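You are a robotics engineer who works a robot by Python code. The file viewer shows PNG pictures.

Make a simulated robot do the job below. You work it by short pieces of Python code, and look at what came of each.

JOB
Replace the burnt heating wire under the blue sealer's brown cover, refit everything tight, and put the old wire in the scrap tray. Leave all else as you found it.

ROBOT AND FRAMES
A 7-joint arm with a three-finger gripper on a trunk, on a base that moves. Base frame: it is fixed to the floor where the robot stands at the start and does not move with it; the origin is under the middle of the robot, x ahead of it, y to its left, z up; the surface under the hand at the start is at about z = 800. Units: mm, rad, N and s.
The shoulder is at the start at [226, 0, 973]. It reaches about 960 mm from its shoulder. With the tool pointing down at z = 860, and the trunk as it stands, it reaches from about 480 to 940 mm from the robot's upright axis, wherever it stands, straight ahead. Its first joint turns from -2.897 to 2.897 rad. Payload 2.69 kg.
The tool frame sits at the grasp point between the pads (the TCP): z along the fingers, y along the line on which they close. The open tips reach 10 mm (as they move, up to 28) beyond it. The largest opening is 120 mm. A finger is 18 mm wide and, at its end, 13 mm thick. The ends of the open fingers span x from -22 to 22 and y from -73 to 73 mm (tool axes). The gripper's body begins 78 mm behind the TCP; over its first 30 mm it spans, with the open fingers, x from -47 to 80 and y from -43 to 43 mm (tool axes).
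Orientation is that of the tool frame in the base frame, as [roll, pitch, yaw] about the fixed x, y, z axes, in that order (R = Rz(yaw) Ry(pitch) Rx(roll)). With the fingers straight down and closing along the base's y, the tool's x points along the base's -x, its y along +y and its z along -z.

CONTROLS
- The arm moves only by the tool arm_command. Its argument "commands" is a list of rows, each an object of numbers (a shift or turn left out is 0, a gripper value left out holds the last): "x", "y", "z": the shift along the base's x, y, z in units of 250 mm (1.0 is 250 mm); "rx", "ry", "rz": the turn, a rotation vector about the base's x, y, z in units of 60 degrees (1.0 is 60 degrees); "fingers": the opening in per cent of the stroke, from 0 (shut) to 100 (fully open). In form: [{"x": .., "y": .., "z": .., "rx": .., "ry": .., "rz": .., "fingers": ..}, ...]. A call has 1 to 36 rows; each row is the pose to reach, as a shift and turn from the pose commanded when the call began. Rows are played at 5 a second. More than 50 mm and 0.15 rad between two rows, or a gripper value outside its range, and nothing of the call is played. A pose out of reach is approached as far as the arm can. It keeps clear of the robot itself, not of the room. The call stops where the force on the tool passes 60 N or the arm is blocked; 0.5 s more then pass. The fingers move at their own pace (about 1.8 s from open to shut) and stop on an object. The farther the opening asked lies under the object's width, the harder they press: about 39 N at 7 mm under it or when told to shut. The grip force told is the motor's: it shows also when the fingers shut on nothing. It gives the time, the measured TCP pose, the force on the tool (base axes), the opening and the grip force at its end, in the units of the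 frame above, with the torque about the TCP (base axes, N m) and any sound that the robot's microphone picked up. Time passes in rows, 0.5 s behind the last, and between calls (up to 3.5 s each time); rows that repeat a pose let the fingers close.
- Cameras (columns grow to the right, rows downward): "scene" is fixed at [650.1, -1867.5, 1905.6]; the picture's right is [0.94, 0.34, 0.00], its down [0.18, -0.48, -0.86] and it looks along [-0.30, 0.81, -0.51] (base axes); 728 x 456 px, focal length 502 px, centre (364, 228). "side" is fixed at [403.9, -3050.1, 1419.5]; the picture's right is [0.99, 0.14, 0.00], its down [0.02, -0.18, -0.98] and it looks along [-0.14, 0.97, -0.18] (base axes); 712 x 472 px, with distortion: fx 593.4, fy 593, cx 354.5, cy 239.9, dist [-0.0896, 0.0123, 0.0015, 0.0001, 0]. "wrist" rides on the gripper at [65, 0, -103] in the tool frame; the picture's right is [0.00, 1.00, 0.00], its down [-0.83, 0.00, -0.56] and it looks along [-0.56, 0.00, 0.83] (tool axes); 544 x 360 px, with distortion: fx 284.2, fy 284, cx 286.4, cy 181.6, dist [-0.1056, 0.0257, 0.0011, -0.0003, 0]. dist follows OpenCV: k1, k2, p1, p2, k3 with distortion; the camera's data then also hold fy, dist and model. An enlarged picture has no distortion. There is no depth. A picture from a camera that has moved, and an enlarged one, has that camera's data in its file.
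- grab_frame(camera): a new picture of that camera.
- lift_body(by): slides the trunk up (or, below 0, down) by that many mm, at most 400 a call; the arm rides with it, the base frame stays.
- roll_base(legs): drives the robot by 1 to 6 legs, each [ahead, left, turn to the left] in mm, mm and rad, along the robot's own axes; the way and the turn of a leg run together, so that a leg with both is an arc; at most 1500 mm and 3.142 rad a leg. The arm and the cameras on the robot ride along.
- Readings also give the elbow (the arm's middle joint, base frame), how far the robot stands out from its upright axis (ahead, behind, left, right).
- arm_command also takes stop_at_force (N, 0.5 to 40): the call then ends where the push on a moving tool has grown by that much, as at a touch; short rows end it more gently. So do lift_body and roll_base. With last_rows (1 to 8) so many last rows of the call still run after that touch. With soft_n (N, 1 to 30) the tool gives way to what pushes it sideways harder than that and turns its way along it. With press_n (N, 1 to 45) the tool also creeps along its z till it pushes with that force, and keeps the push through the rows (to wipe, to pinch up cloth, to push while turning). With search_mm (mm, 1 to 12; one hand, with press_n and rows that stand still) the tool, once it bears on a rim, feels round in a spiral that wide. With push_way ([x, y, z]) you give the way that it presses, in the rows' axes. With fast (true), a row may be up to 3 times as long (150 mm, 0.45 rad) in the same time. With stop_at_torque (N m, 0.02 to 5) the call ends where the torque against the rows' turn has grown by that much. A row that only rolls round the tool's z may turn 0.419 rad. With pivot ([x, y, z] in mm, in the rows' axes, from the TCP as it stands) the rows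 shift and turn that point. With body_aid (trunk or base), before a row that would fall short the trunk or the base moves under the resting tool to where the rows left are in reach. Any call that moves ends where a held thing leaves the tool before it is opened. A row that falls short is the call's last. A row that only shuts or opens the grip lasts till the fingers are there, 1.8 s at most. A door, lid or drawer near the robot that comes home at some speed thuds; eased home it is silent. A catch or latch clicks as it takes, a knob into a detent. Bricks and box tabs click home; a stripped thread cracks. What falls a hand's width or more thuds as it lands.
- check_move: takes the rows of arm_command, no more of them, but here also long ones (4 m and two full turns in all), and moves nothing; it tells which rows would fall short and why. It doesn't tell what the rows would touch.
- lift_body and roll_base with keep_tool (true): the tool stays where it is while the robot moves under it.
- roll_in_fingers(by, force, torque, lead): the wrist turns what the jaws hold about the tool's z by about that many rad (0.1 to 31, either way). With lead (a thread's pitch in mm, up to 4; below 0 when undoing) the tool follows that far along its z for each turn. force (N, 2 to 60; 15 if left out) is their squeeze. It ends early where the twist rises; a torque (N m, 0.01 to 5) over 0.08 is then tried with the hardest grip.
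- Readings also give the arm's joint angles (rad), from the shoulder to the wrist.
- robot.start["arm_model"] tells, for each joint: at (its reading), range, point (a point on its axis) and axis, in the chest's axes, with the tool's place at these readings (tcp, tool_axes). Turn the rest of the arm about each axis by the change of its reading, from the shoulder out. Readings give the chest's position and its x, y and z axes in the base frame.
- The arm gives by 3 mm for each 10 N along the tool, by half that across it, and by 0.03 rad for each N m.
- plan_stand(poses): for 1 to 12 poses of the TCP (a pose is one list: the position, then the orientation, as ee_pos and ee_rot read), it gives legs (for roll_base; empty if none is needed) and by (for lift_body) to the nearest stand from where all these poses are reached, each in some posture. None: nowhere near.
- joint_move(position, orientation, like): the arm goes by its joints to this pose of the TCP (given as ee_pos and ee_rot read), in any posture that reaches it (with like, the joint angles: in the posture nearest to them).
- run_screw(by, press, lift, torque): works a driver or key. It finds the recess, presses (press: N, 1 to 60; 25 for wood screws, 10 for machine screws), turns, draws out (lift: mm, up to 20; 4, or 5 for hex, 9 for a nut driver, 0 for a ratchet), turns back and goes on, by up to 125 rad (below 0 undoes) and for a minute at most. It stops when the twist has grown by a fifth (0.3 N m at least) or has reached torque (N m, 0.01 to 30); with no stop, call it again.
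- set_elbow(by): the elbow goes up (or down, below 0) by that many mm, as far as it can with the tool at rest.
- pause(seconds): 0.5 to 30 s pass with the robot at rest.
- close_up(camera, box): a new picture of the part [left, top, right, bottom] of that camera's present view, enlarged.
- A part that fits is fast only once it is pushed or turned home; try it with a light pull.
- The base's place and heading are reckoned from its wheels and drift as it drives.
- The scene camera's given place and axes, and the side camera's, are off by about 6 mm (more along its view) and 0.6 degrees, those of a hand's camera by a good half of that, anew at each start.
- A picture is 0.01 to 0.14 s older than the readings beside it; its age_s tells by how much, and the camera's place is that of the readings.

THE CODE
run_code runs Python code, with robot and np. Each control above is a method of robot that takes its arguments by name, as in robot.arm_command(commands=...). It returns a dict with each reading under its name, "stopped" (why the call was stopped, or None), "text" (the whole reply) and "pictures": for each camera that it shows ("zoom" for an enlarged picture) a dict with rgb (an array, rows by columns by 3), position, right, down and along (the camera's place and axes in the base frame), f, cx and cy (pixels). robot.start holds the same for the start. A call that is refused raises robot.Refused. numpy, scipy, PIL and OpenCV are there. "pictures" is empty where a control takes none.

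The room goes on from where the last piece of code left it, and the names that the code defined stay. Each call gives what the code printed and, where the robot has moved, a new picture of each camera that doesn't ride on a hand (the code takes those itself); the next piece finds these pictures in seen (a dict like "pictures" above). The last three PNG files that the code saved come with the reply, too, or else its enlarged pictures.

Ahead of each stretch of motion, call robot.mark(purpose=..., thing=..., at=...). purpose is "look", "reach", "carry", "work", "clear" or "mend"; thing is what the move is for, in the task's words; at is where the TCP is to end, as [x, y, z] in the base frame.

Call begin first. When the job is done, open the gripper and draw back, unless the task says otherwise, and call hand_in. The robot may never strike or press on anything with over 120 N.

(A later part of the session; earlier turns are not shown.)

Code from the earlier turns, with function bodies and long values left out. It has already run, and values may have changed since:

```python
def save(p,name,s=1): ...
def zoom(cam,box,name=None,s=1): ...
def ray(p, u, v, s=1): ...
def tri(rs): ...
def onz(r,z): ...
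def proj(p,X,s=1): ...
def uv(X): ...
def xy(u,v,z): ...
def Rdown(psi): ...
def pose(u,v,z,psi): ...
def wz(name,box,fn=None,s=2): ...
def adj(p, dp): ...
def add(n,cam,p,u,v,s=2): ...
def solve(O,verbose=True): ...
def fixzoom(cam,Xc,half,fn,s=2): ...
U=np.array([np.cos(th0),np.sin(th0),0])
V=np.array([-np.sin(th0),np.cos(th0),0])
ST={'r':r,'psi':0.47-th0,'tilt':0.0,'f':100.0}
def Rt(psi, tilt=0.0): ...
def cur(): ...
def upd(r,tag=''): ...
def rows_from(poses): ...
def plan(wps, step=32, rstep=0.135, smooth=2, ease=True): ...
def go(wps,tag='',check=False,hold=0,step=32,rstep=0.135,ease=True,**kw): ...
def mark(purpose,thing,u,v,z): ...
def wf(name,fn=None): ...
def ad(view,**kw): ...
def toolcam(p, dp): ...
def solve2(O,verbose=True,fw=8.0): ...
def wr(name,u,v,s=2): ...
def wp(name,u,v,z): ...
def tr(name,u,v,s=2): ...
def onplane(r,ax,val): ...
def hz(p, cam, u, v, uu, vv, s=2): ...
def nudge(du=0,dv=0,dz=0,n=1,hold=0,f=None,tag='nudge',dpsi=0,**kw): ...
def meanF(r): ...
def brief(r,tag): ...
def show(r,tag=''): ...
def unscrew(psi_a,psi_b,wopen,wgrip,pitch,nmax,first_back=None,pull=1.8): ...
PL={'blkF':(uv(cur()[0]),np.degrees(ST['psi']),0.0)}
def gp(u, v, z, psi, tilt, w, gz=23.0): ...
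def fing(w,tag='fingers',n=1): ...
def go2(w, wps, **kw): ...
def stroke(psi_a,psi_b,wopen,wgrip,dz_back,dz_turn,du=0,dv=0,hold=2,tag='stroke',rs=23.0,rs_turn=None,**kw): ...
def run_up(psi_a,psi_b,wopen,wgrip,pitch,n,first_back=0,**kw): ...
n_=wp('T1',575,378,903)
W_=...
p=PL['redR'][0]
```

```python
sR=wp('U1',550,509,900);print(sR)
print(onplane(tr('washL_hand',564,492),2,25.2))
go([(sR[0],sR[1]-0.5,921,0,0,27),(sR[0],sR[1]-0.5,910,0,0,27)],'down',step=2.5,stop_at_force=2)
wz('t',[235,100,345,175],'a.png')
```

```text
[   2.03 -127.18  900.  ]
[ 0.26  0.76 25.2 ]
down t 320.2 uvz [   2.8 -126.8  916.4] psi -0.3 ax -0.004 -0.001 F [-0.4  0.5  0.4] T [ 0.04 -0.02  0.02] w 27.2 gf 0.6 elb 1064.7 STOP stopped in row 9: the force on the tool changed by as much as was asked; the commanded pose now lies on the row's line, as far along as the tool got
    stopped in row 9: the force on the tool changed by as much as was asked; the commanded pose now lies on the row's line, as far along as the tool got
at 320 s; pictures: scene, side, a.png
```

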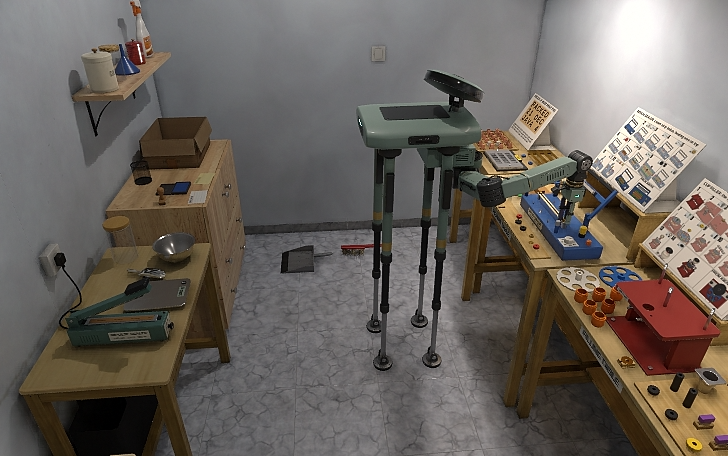

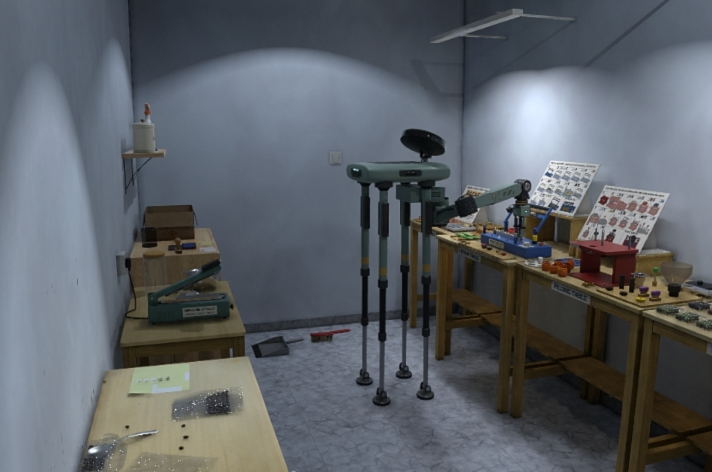

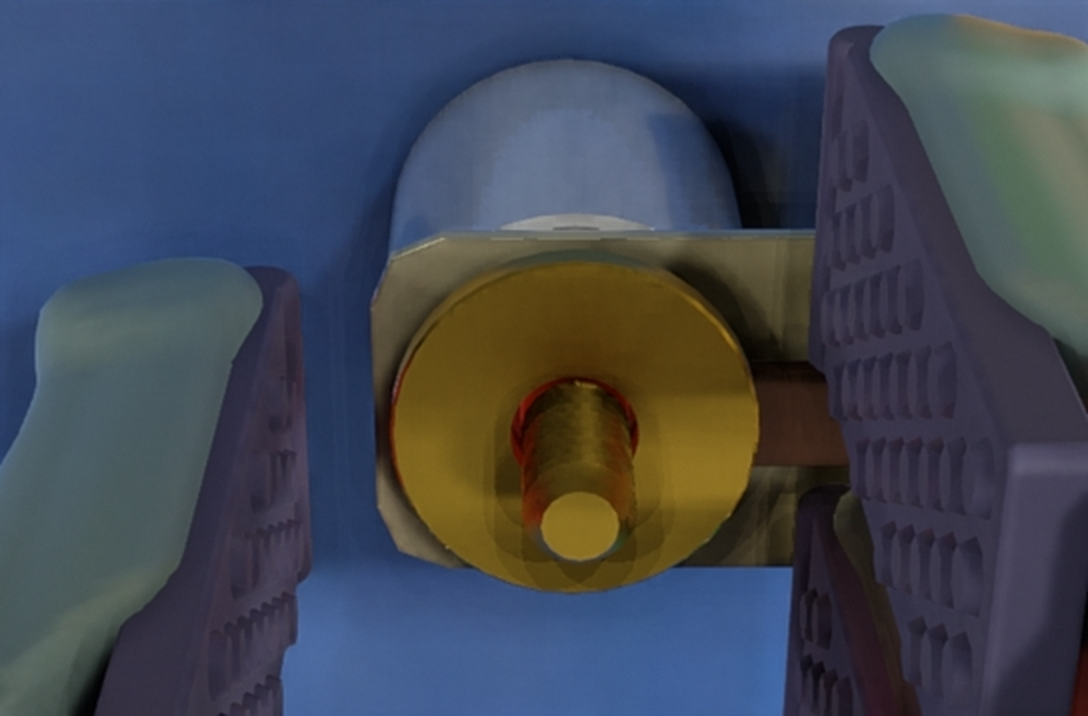

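```python
nudge(dv=0.4,f=14,hold=2,tag='grip')
wz('t',[235,100,345,175],'a.png')
assert 17.5<ST['r']['gripper_width']<19.5
mark('carry','right washer',-130,-235,836)
nudge(dz=18,n=6,stop_at_force=5,tag='lift')
wz('t',[235,85,345,175],'b.png');s1=fixzoom('scene',xy(3,-125,895),8,'c.png')
```

```text
grip t 321.4 uvz [   2.4 -126.5  916.3] psi -0.3 ax -0.003 -0.001 F [1.1 0.2 0.2] T [ 0.01 -0.    0.01] w 18.6 gf 19.0 elb 1068.5 
lift t 322.9 uvz [   3.5 -127.5  933.9] psi -0.3 ax -0.003 -0.001 F [-0.5 -0.1 -0.2] T [ 0.   -0.01 -0.02] w 18.6 gf 18.4 elb 1074.7
at 323 s; pictures: scene, side, a.png, b.png, c.png
```

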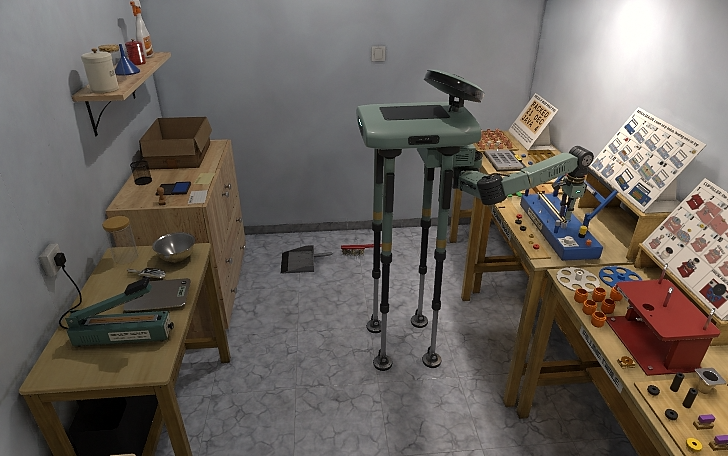

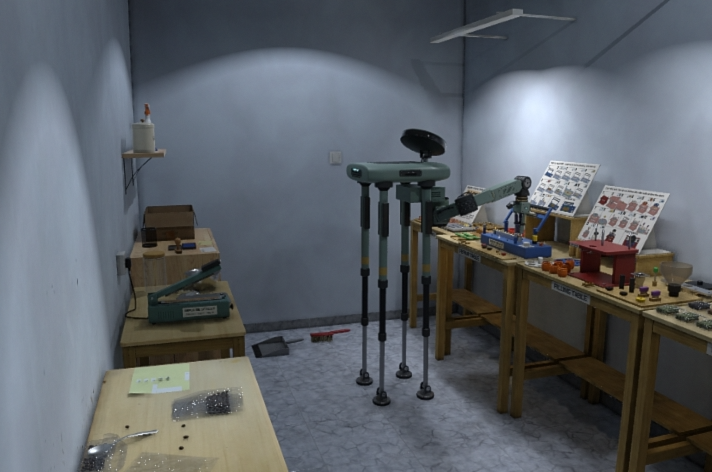

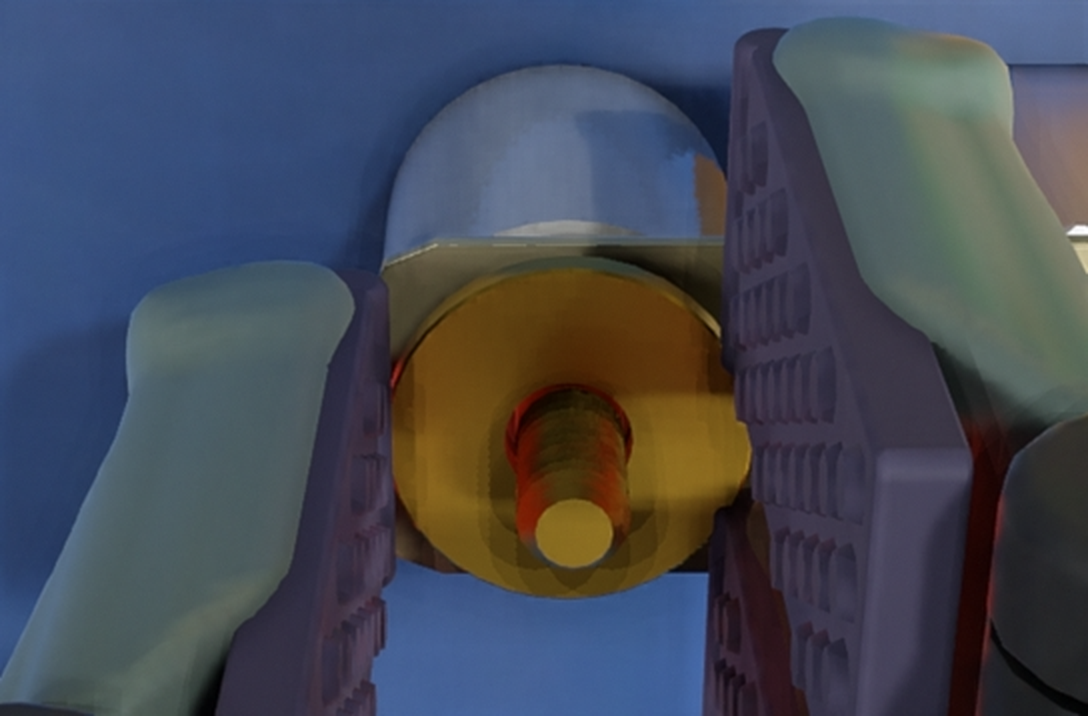

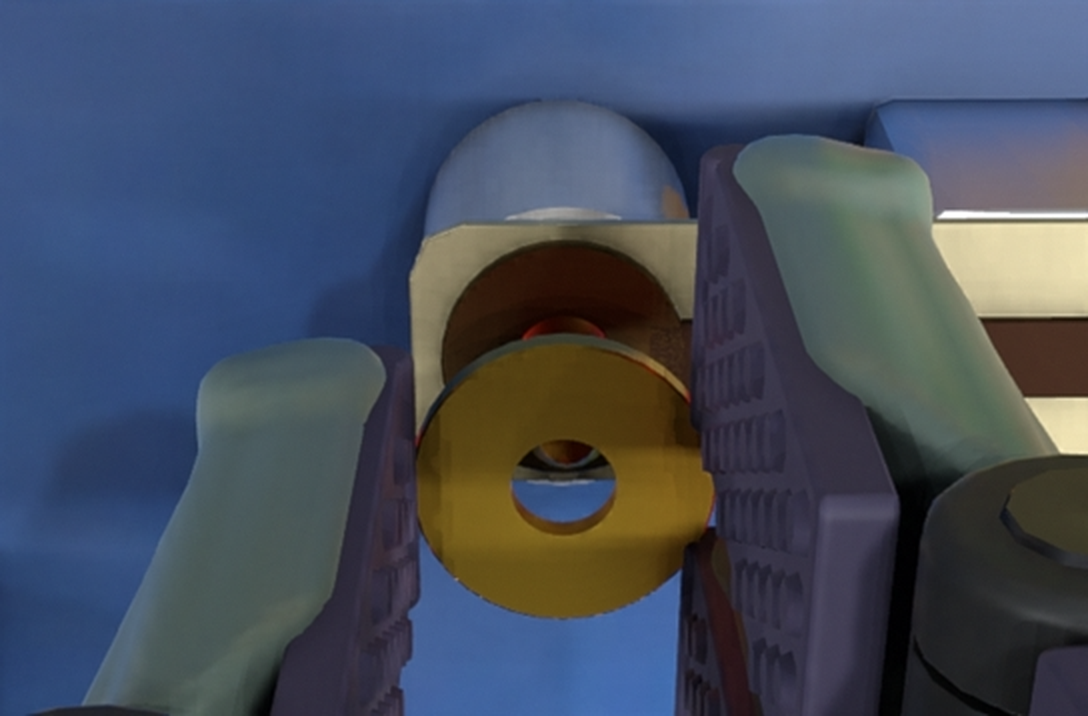

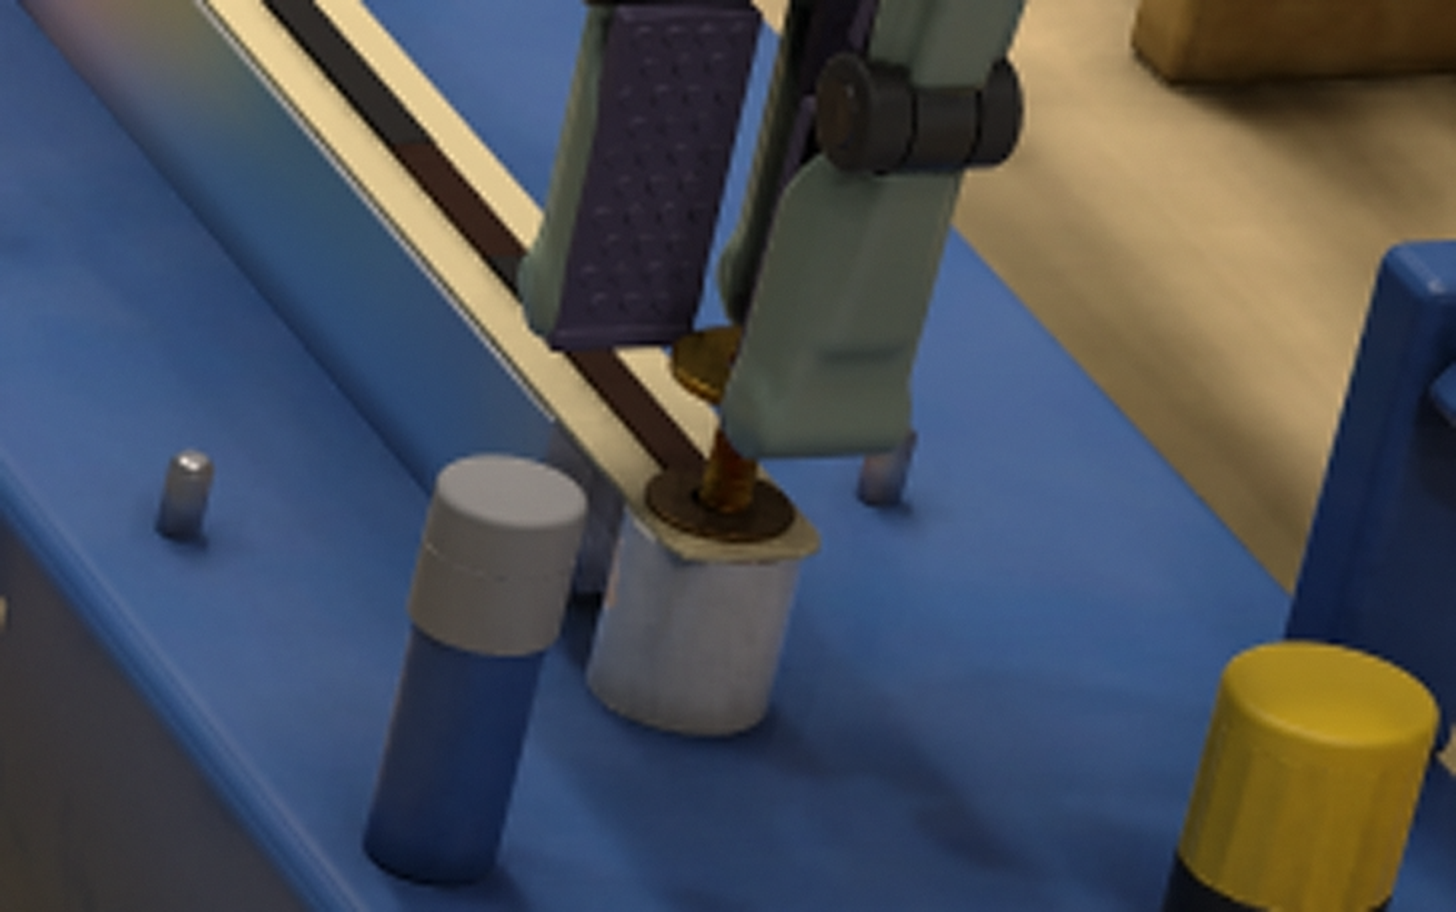

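```python
go([(2,-128,950,-3,0,None),(-35,-150,957,-30,0,None),(-118,-225,940,-80,0,None),(-131,-233,890,-90,0,None),(-131,-233,845,-90,0,None)],'carry',step=28)
nudge(dz=-14,n=7,stop_at_force=2,tag='set')
assert ST['r']['stopped']
PL['washR']=(uv(cur()[0]),np.degrees(ST['psi']),0);p=PL['washR'][0]
wf('t','c.png')
mark('reach','burnt wire',3,-1,913)
go2(27,[(p[0],p[1],875,-90,0,27),(-120,-205,948,-90,0,24),(-15,-35,955,-90,0,12),(3,-1,942,-90,0,12),(3,-1,924,-90,0,12)],tag='toWire',step=30)
wf('V','a.png');wz('V1',[230,60,350,320],'b.png')
```

```text
carry t 326.6 uvz [-131.5 -232.4  844.2] psi -89.6 ax -0.001 -0.005 F [-0.5 -0.1 -0.3] T [0.02 0.05 0.01] w 18.6 gf 18.6 elb 990.3 
set t 328.5 uvz [-132.6 -231.4  836.1] psi -89.7 ax 0.002 -0.008 F [-0.4  0.3  0.3] T [ 0.02 -0.03 -0.01] w 18.6 gf 19.4 elb 988.3 STOP stopped in row 7: the force on the tool changed by as much as was asked; the commanded pose now lies on the row's line, as far along as the tool got
    stopped in row 7: the force on the tool changed by as much as was asked; the commanded pose now lies on the row's line, as far along as the tool got
toWire t 332.4 uvz [  3.7  -0.8 923.8] psi -90.1 ax -0.001 0.004 F [-0.1  0.4 -0.4] T [-0.02 -0.01  0.02] w 12.5 gf 0.1 elb 1106.0
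at 332 s; pictures: scene, side, c.png, a.png, b.png
```

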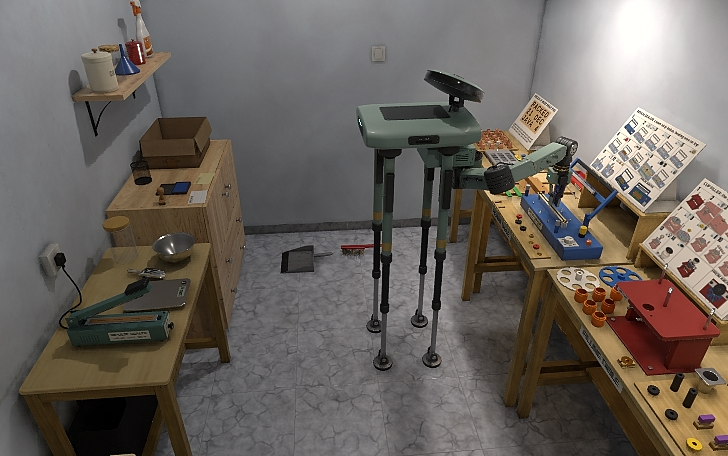

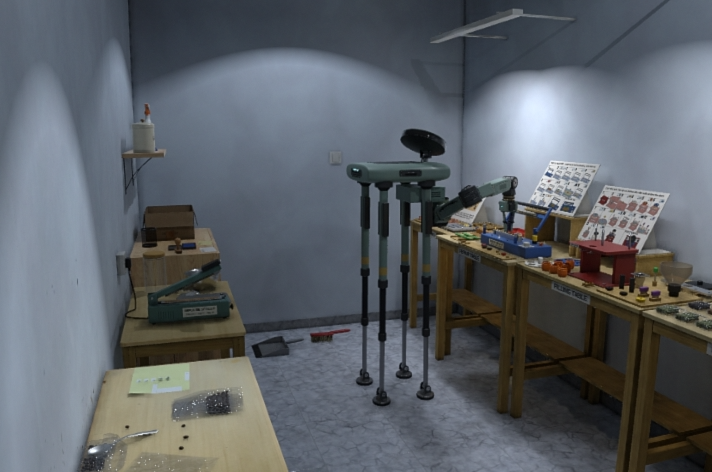

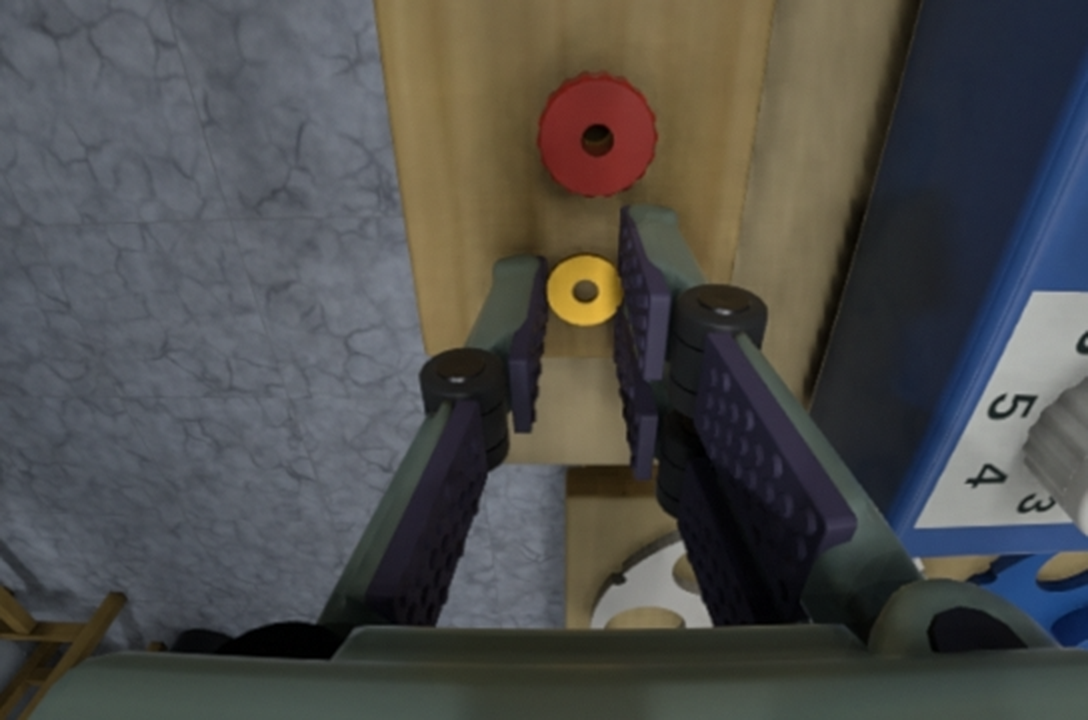

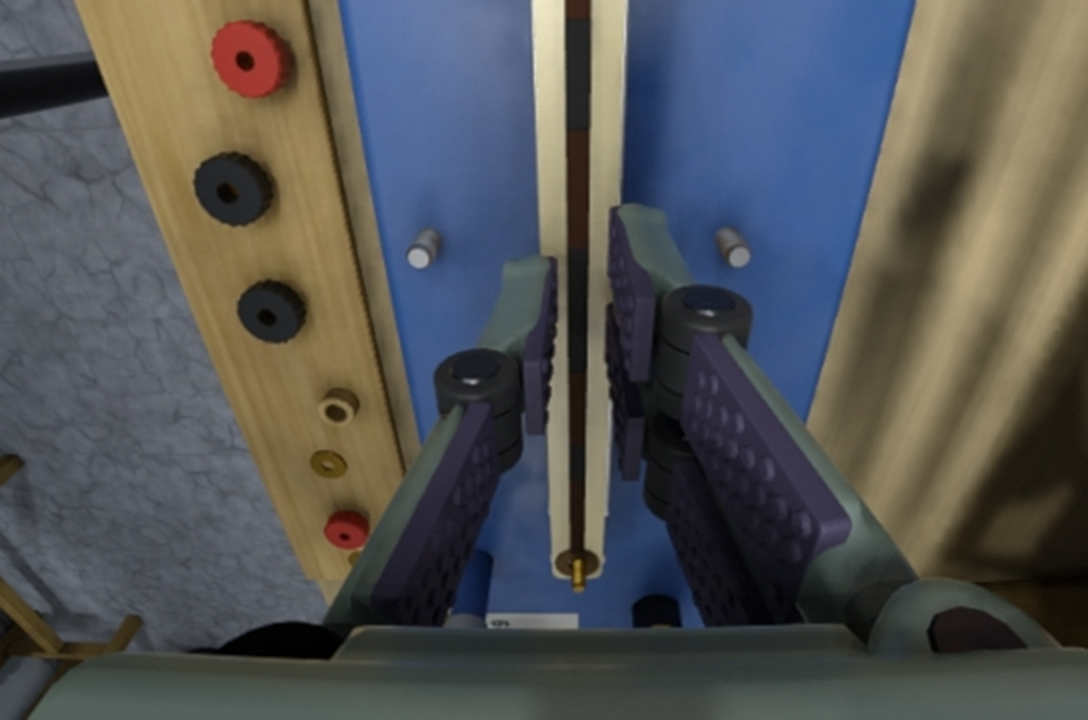

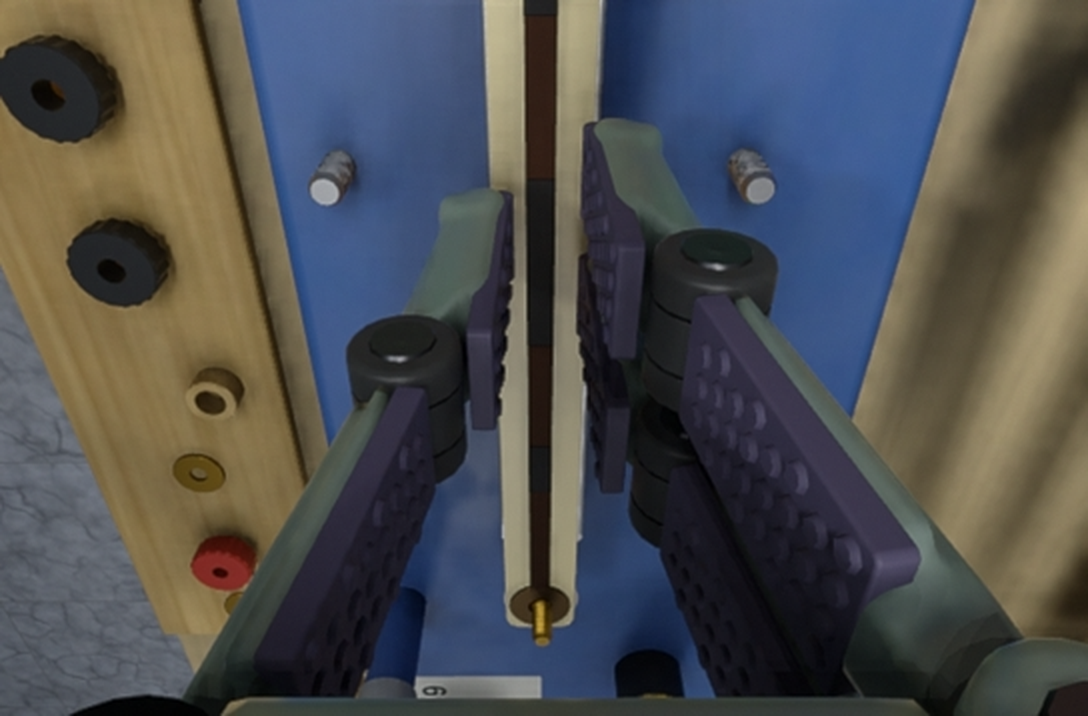

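```python
a1=wp('V1',541,16,888);a2=wp('V1',540,605,888);a3=wp('V1',541,180,888);yaw=np.degrees(np.arctan2(a2[0]-a1[0],a1[1]-a2[1]));print(a1,a3,a2,yaw,wp('V1',542,638,900),wp('V1',325,192,876.3),wp('V1',759,190,876.3))
uc=np.interp(-1,[a2[1],a1[1]],[a2[0],a1[0]]);vc=a2[1]+125
print(uc,vc)
go([(uc,vc,920,-90+yaw,0,None),(uc,vc,909,-90+yaw,0,None)],'down',step=2.0,stop_at_force=3)
wz('t',[245,100,335,160],'a.png');s1=fixzoom('scene',xy(3,0,895),8,'b.png')
```

```text
[  1.66  36.65 888.  ] [  1.83   6.65 888.  ] [   2.29 -123.59  888.  ] 0.222964352302971 [   2.76 -121.84  900.  ] [-44.03  -0.87 876.3 ] [ 48.29  -0.32 876.3 ]
1.8096741934750438 1.4080256400399236
down t 334.4 uvz [  1.    0.3 914.9] psi -89.6 ax -0.001 0.005 F [-0.5  0.6  0.9] T [0. 0. 0.] w 12.5 gf 0.1 elb 1101.9 STOP stopped in row 8: the force on the tool changed by as much as was asked; the commanded pose now lies on the row's line, as far along as the tool got
    stopped in row 8: the force on the tool changed by as much as was asked; the commanded pose now lies on the row's line, as far along as the tool got
at 334 s; pictures: scene, side, a.png, b.png
```

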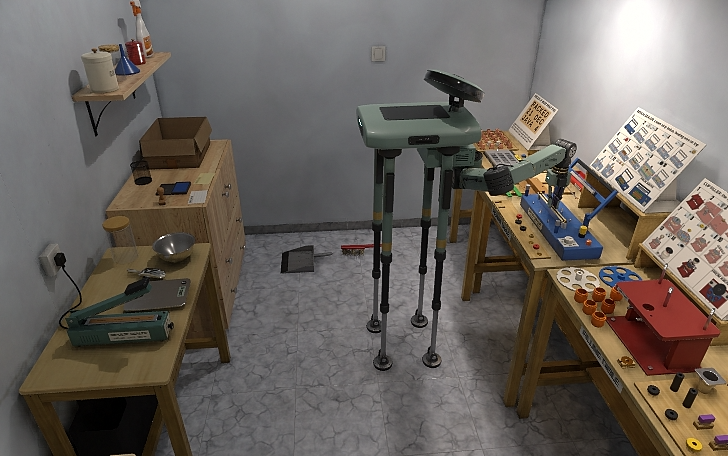

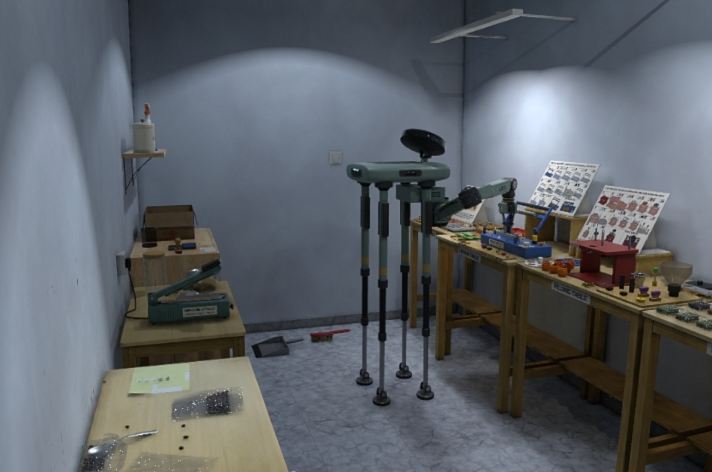

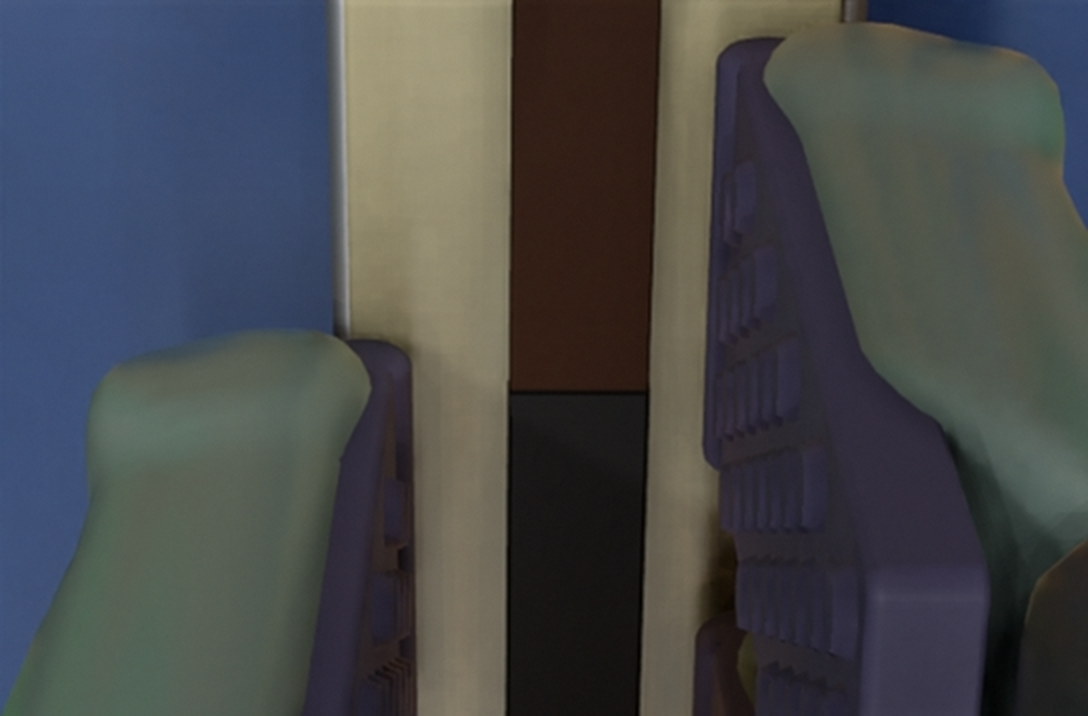

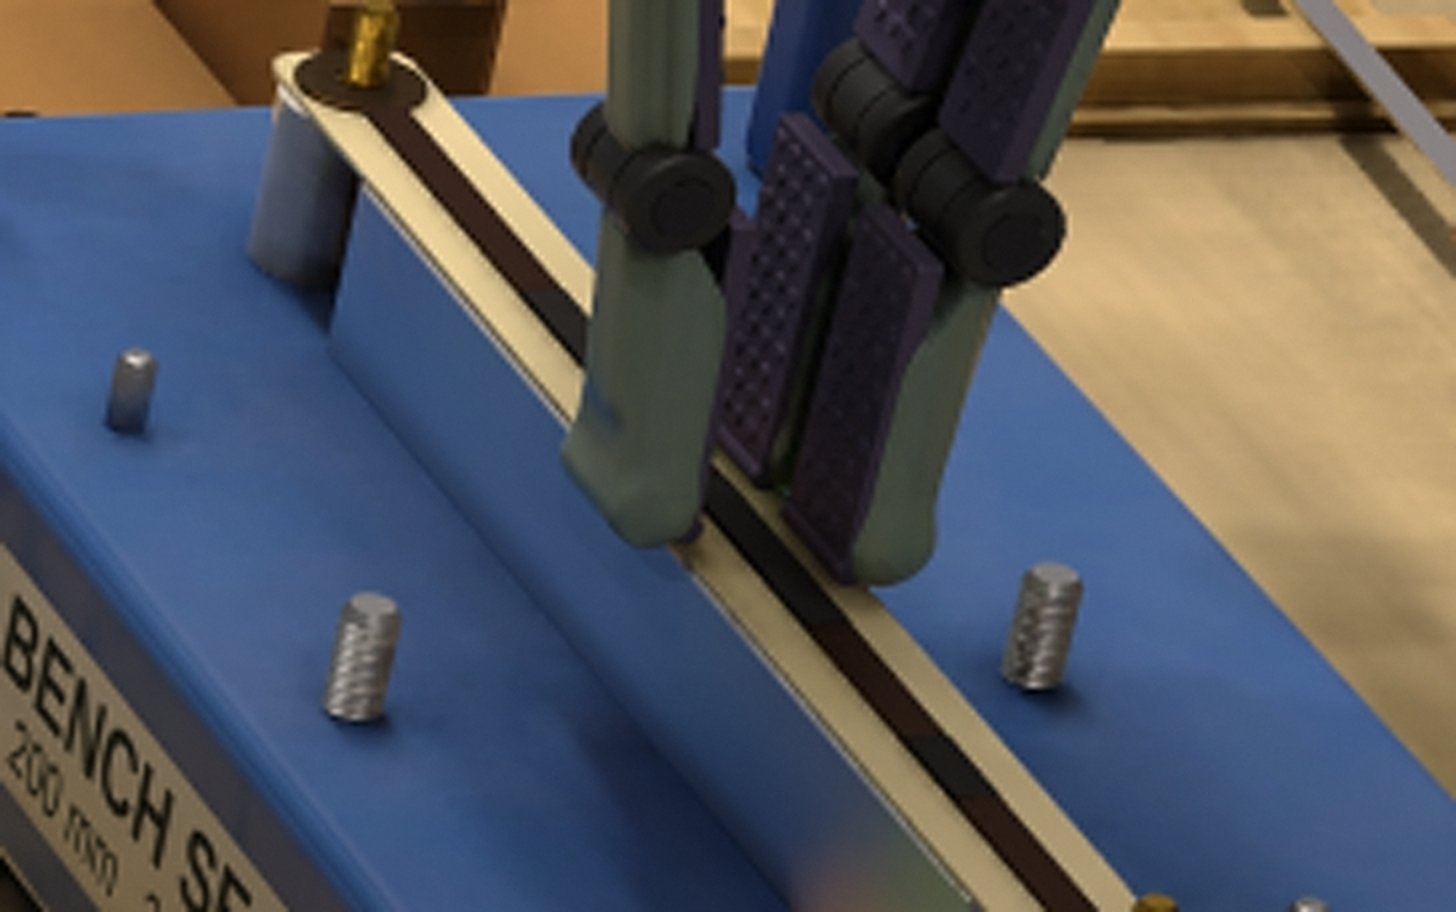

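```python
def seq(steps,tag='seq',**kw):
    # steps: cumulative (du,dv,dz,width or None)
    rows=[]
    for du,dv,dz,w in steps:
        d=(du*U+dv*V+np.array([0,0,dz]))/250;row=dict(x=float(d[0]),y=float(d[1]),z=float(d[2]))
        if w is not None: row['fingers']=w/1.2;ST['f']=w/1.2
        rows.append(row)
    return upd(robot.arm_command(commands=rows,**kw),tag)
seq([(0.8,0,0,None),(0.8,0,-2.2,None),(0.8,0,-2.2,None),(0.8,0,-2.2,1.0),(0.8,0,-2.2,1.0),(0.8,0,-2.2,1.0)],'pinch')
wz('t',[245,100,335,160],'a.png');s1=fixzoom('scene',xy(3,0,895),8,'b.png')
```

```text
pinch t 336.5 uvz [  2.7   0.9 913.9] psi -89.7 ax 0.005 0.001 F [0.4 0.  4.3] T [-0.02 -0.02  0.01] w 0.0 gf 33.1 elb 1101.9
at 337 s; pictures: scene, side, a.png, b.png
```

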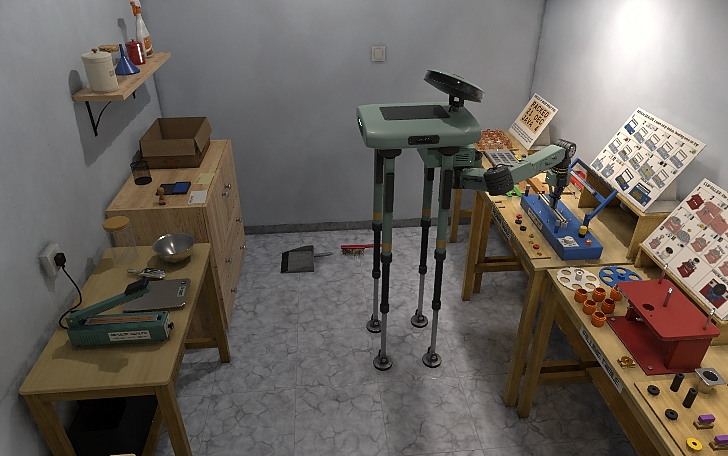

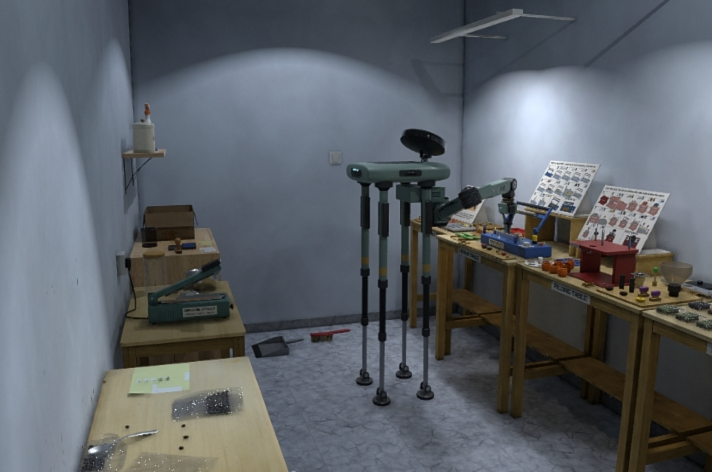

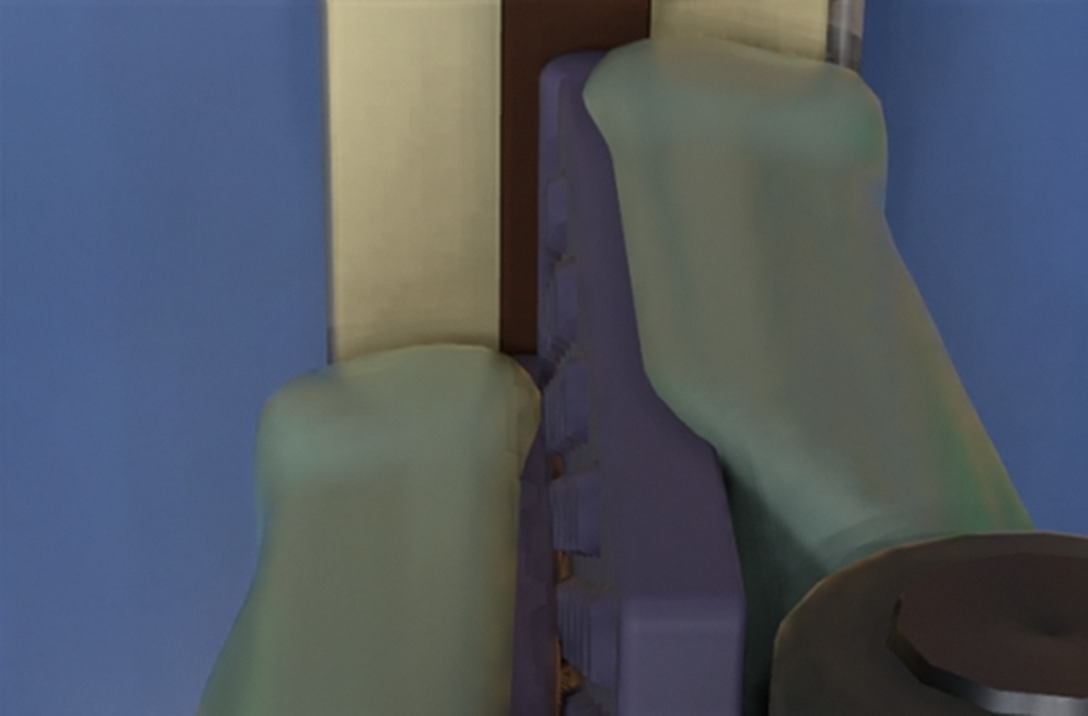

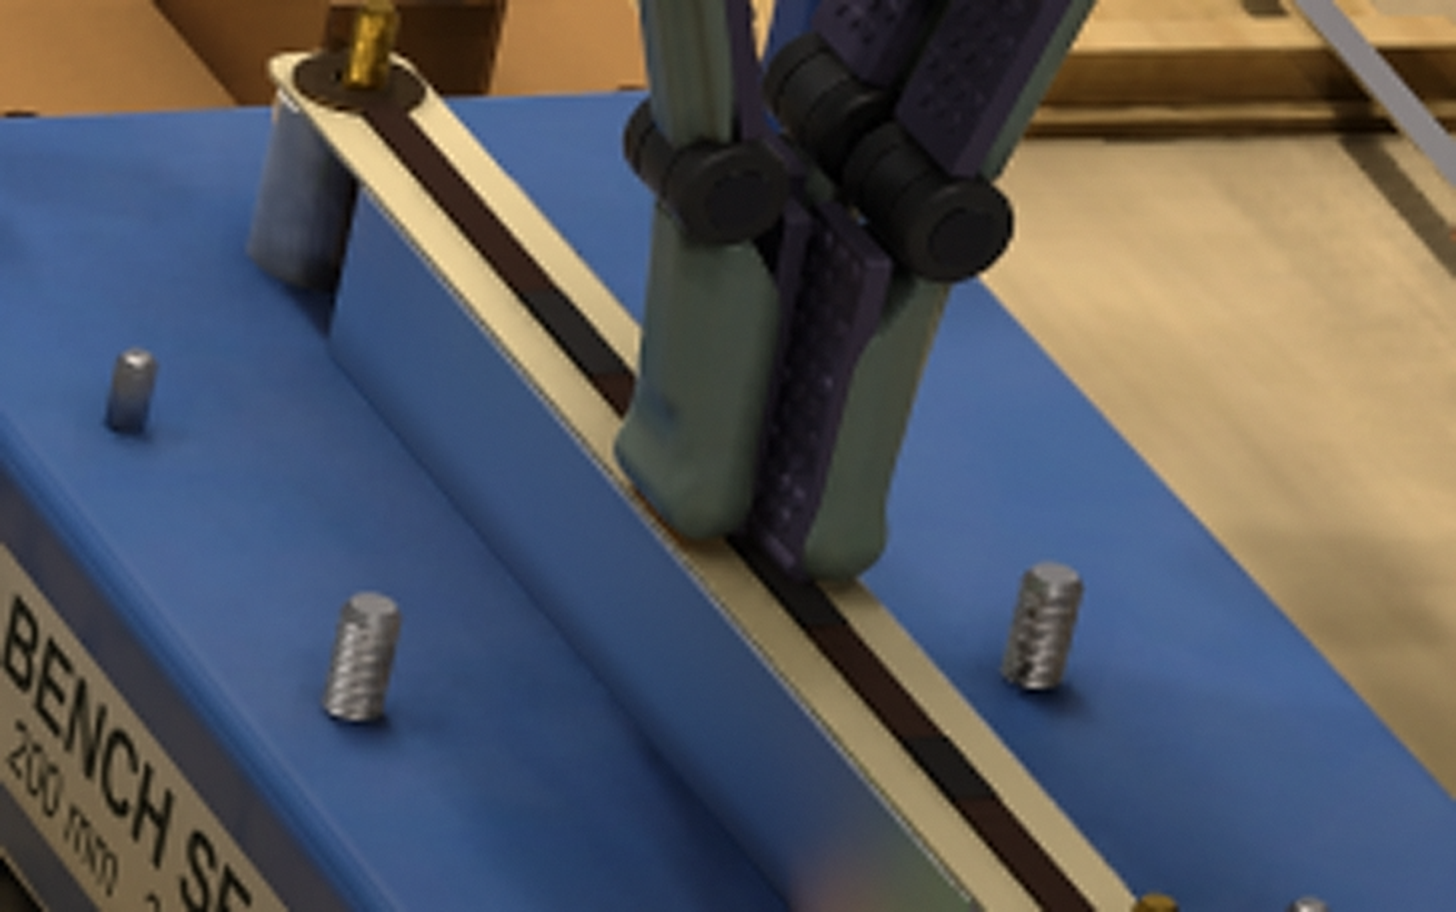

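```python
mark('mend','burnt wire',3,0,913)
seq([(0,0,3,None),(0,0,3,8.5),(0.5,0,3,8.5),(0.5,0,0.5,8.5),(0.5,0,-1.5,8.5),(0.5,0,-1.5,8.5),(0.5,0,-1.5,8.5)],'reseat')
wz('t',[245,100,335,160],'a.png');s1=fixzoom('side',xy(3,0,895),8,'b.png')
```

```text
reseat t 338.2 uvz [  2.5  -0.3 913.4] psi -89.7 ax 0.003 0.001 F [-2.3  0.7  5.3] T [0.03 0.09 0.  ] w 7.7 gf 0.0 elb 1102.5
at 338 s; pictures: scene, side, a.png, b.png
```

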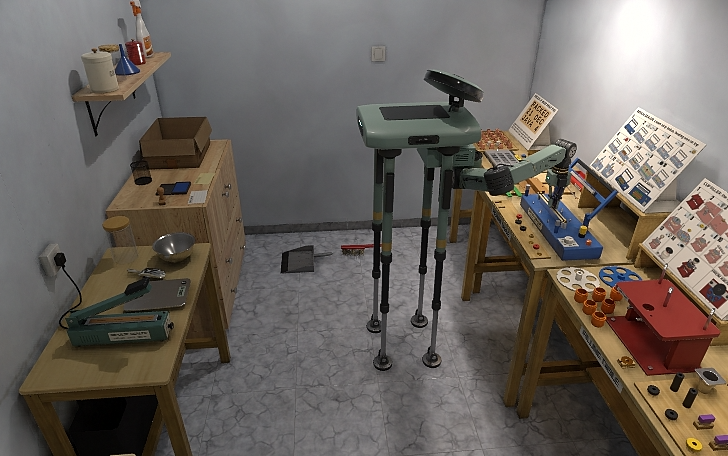

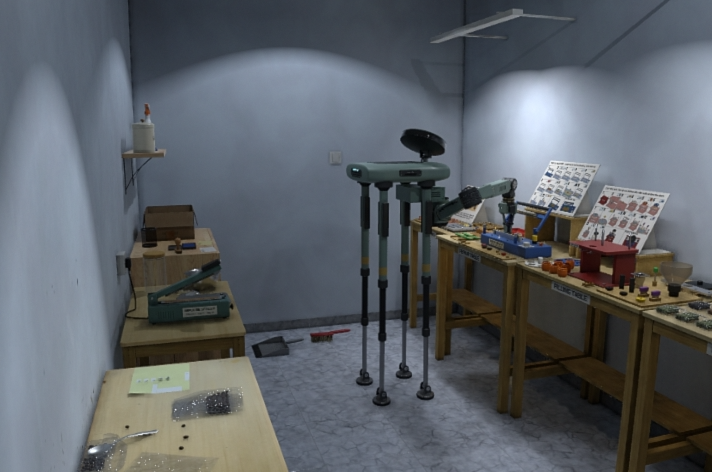

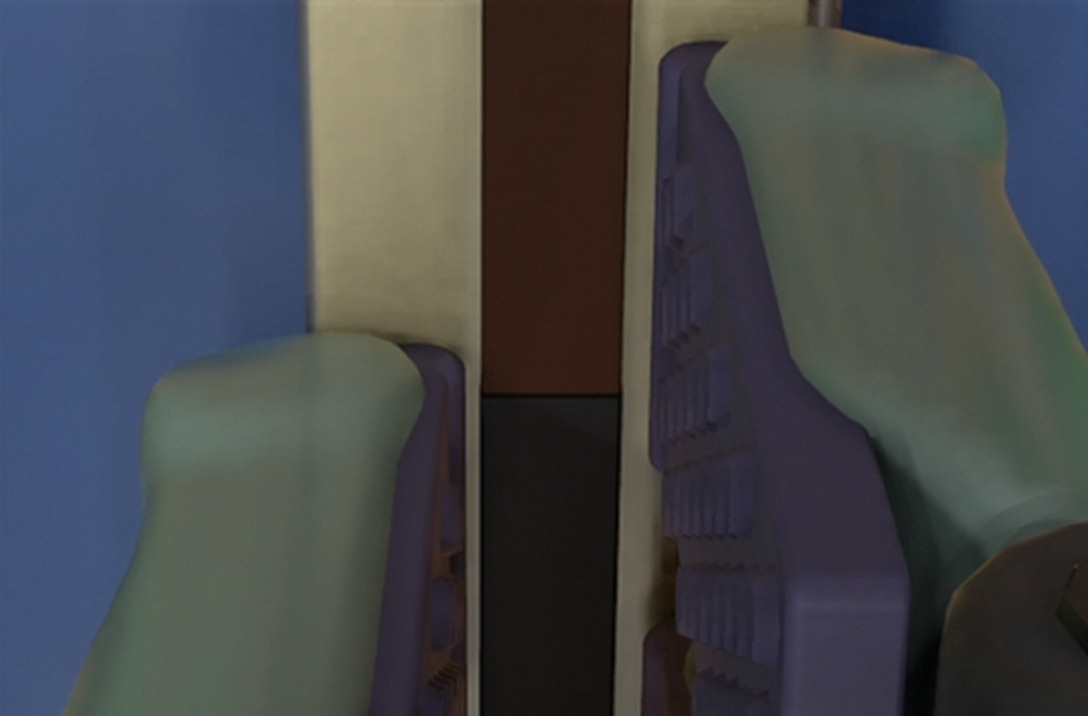

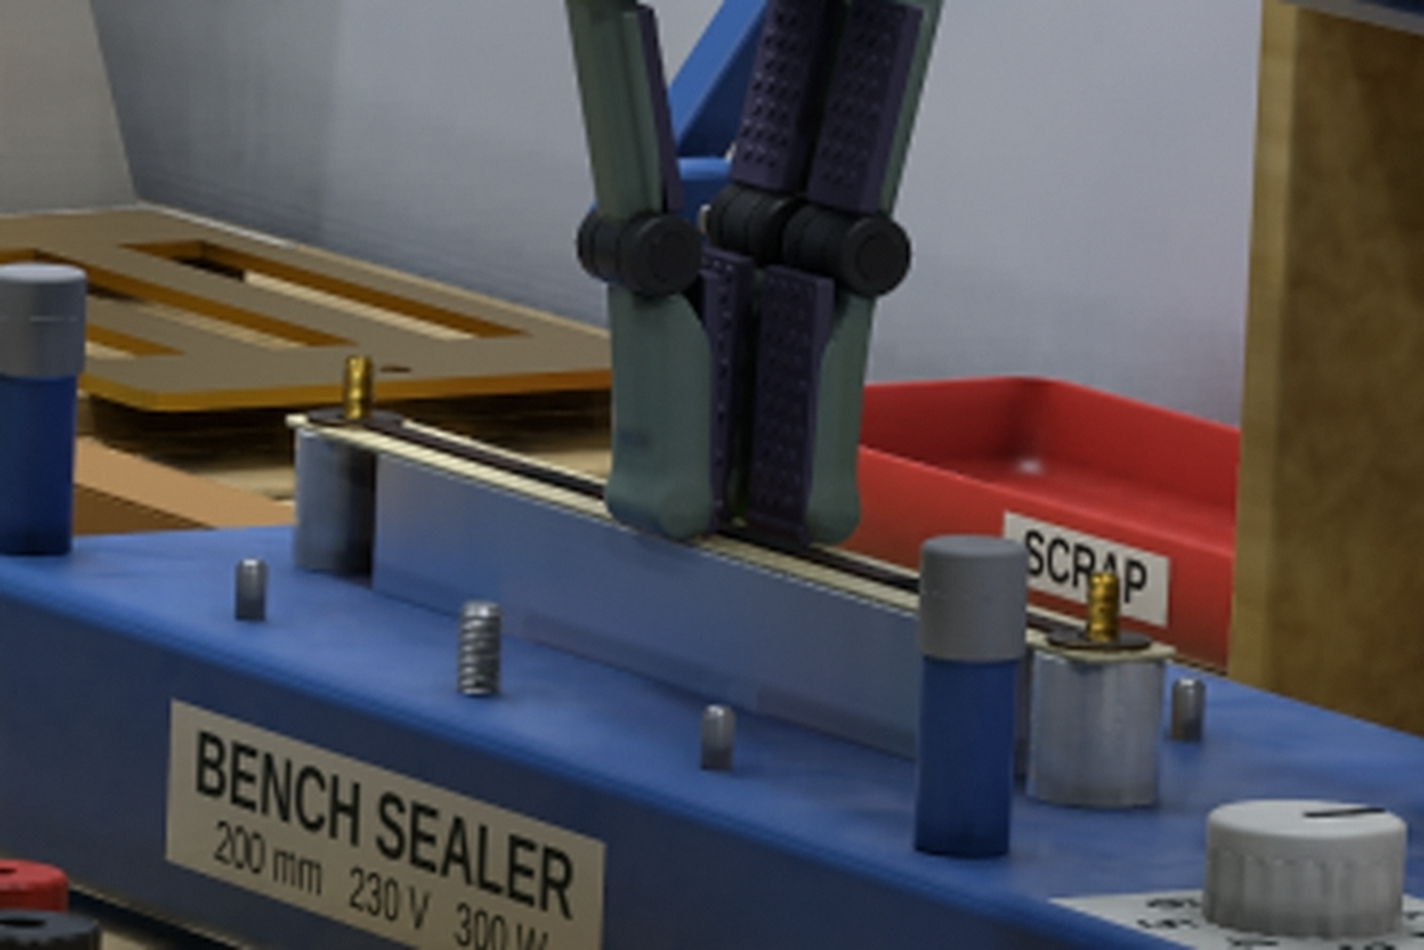

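```python
seq([(-0.5,0,-2,None),(-0.5,0,-2,None),(-0.5,0,-2,4.2),(-0.5,0,-2,4.2),(-0.5,0,-2,4.2),(-0.5,0,-2,4.2)],'pinch')
wz('t',[245,100,335,160],'a.png')
```

```text
pinch t 344.3 uvz [  2.2  -0.2 913. ] psi -89.7 ax 0.003 0.000 F [-0.2 -0.2 11. ] T [-0.    0.01  0.02] w 0.0 gf 1.6 elb 1102.5
at 344 s; pictures: scene, side, a.png
```

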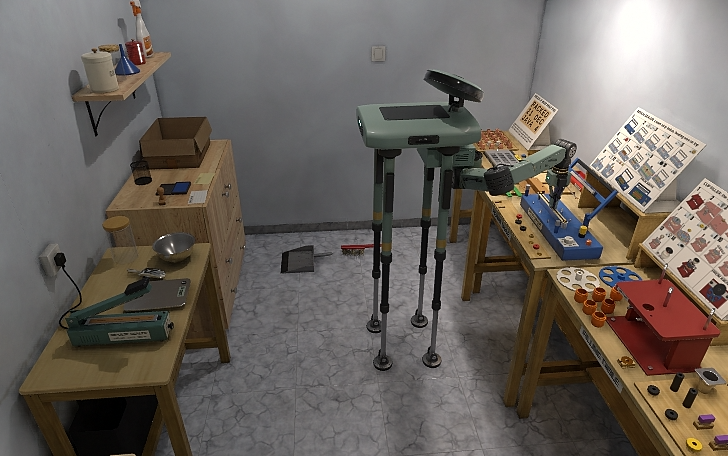

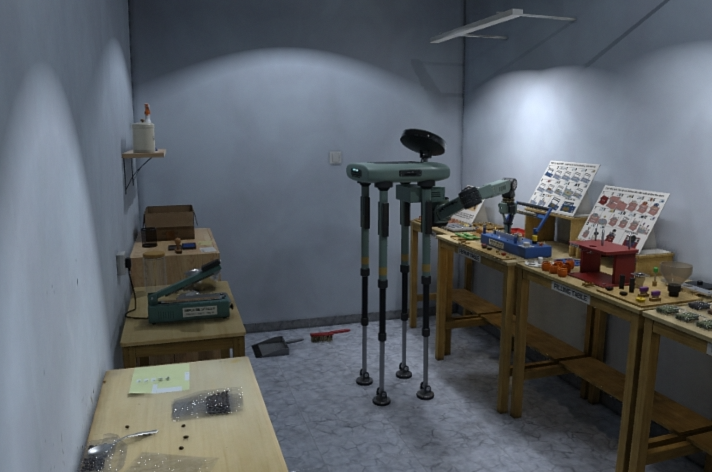

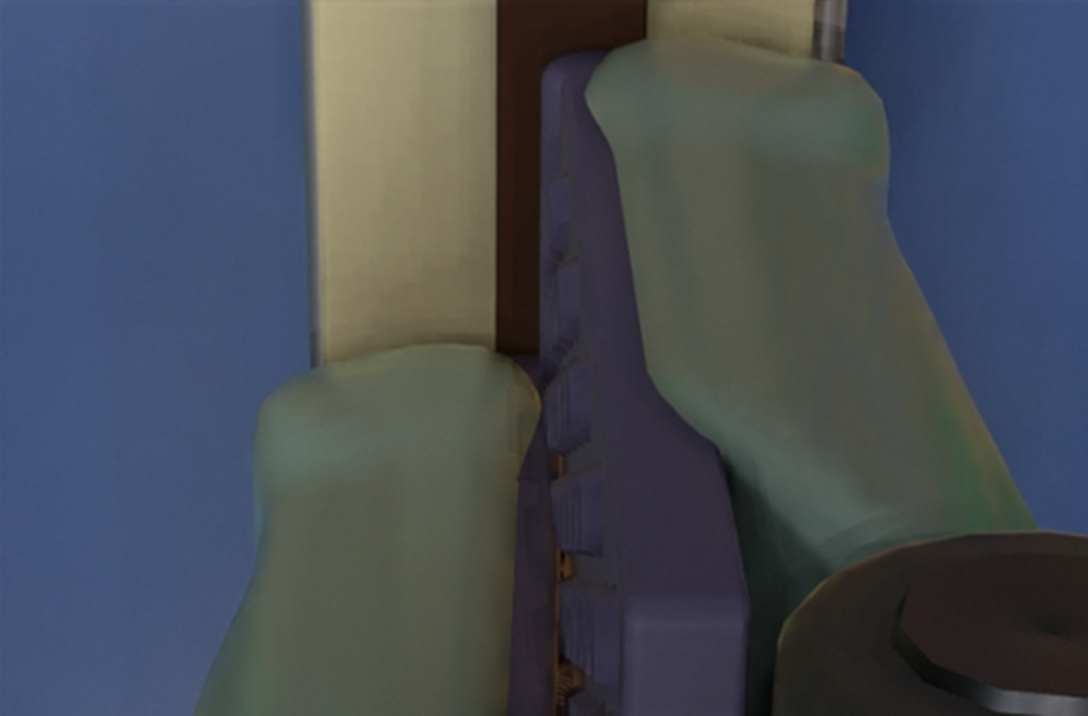

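```python
for u,v in [(30,405),(1018,428),(70,560),(985,565)]: print('rim',wp('B1',u,v,830))
for u,v in [(55,345),(995,362)]: print('foot',wp('B1',u,v,801))
mark('mend','burnt wire',3,124,915)
p=uv(cur()[0])
go([(p[0],p[1],925,-90,0,None),(2.5,25,945,-108,0,19),(3,108,948,-170,0,19),(3,124,940,-180,0,19),(3,124,922,-180,0,19)],'toEye',step=26)
wz('W1',[235,100,345,175],'a.png')
```

```text
rim [269.26 165.37 830.  ]
rim [269.52 468.2  830.  ]
rim [352.66 162.98 830.  ]
rim [344.31 471.91 830.  ]
foot [278.02 162.02 801.  ]
foot [275.4  468.86 801.  ]
toEye t 347.8 uvz [  3.8 125.  918. ] psi -180.0 ax 0.001 0.002 F [-0.3 -0.4 -0.7] T [-0.02 -0.02  0.04] w 19.2 gf 0.1 elb 1098.5
at 348 s; pictures: scene, side, a.png
```

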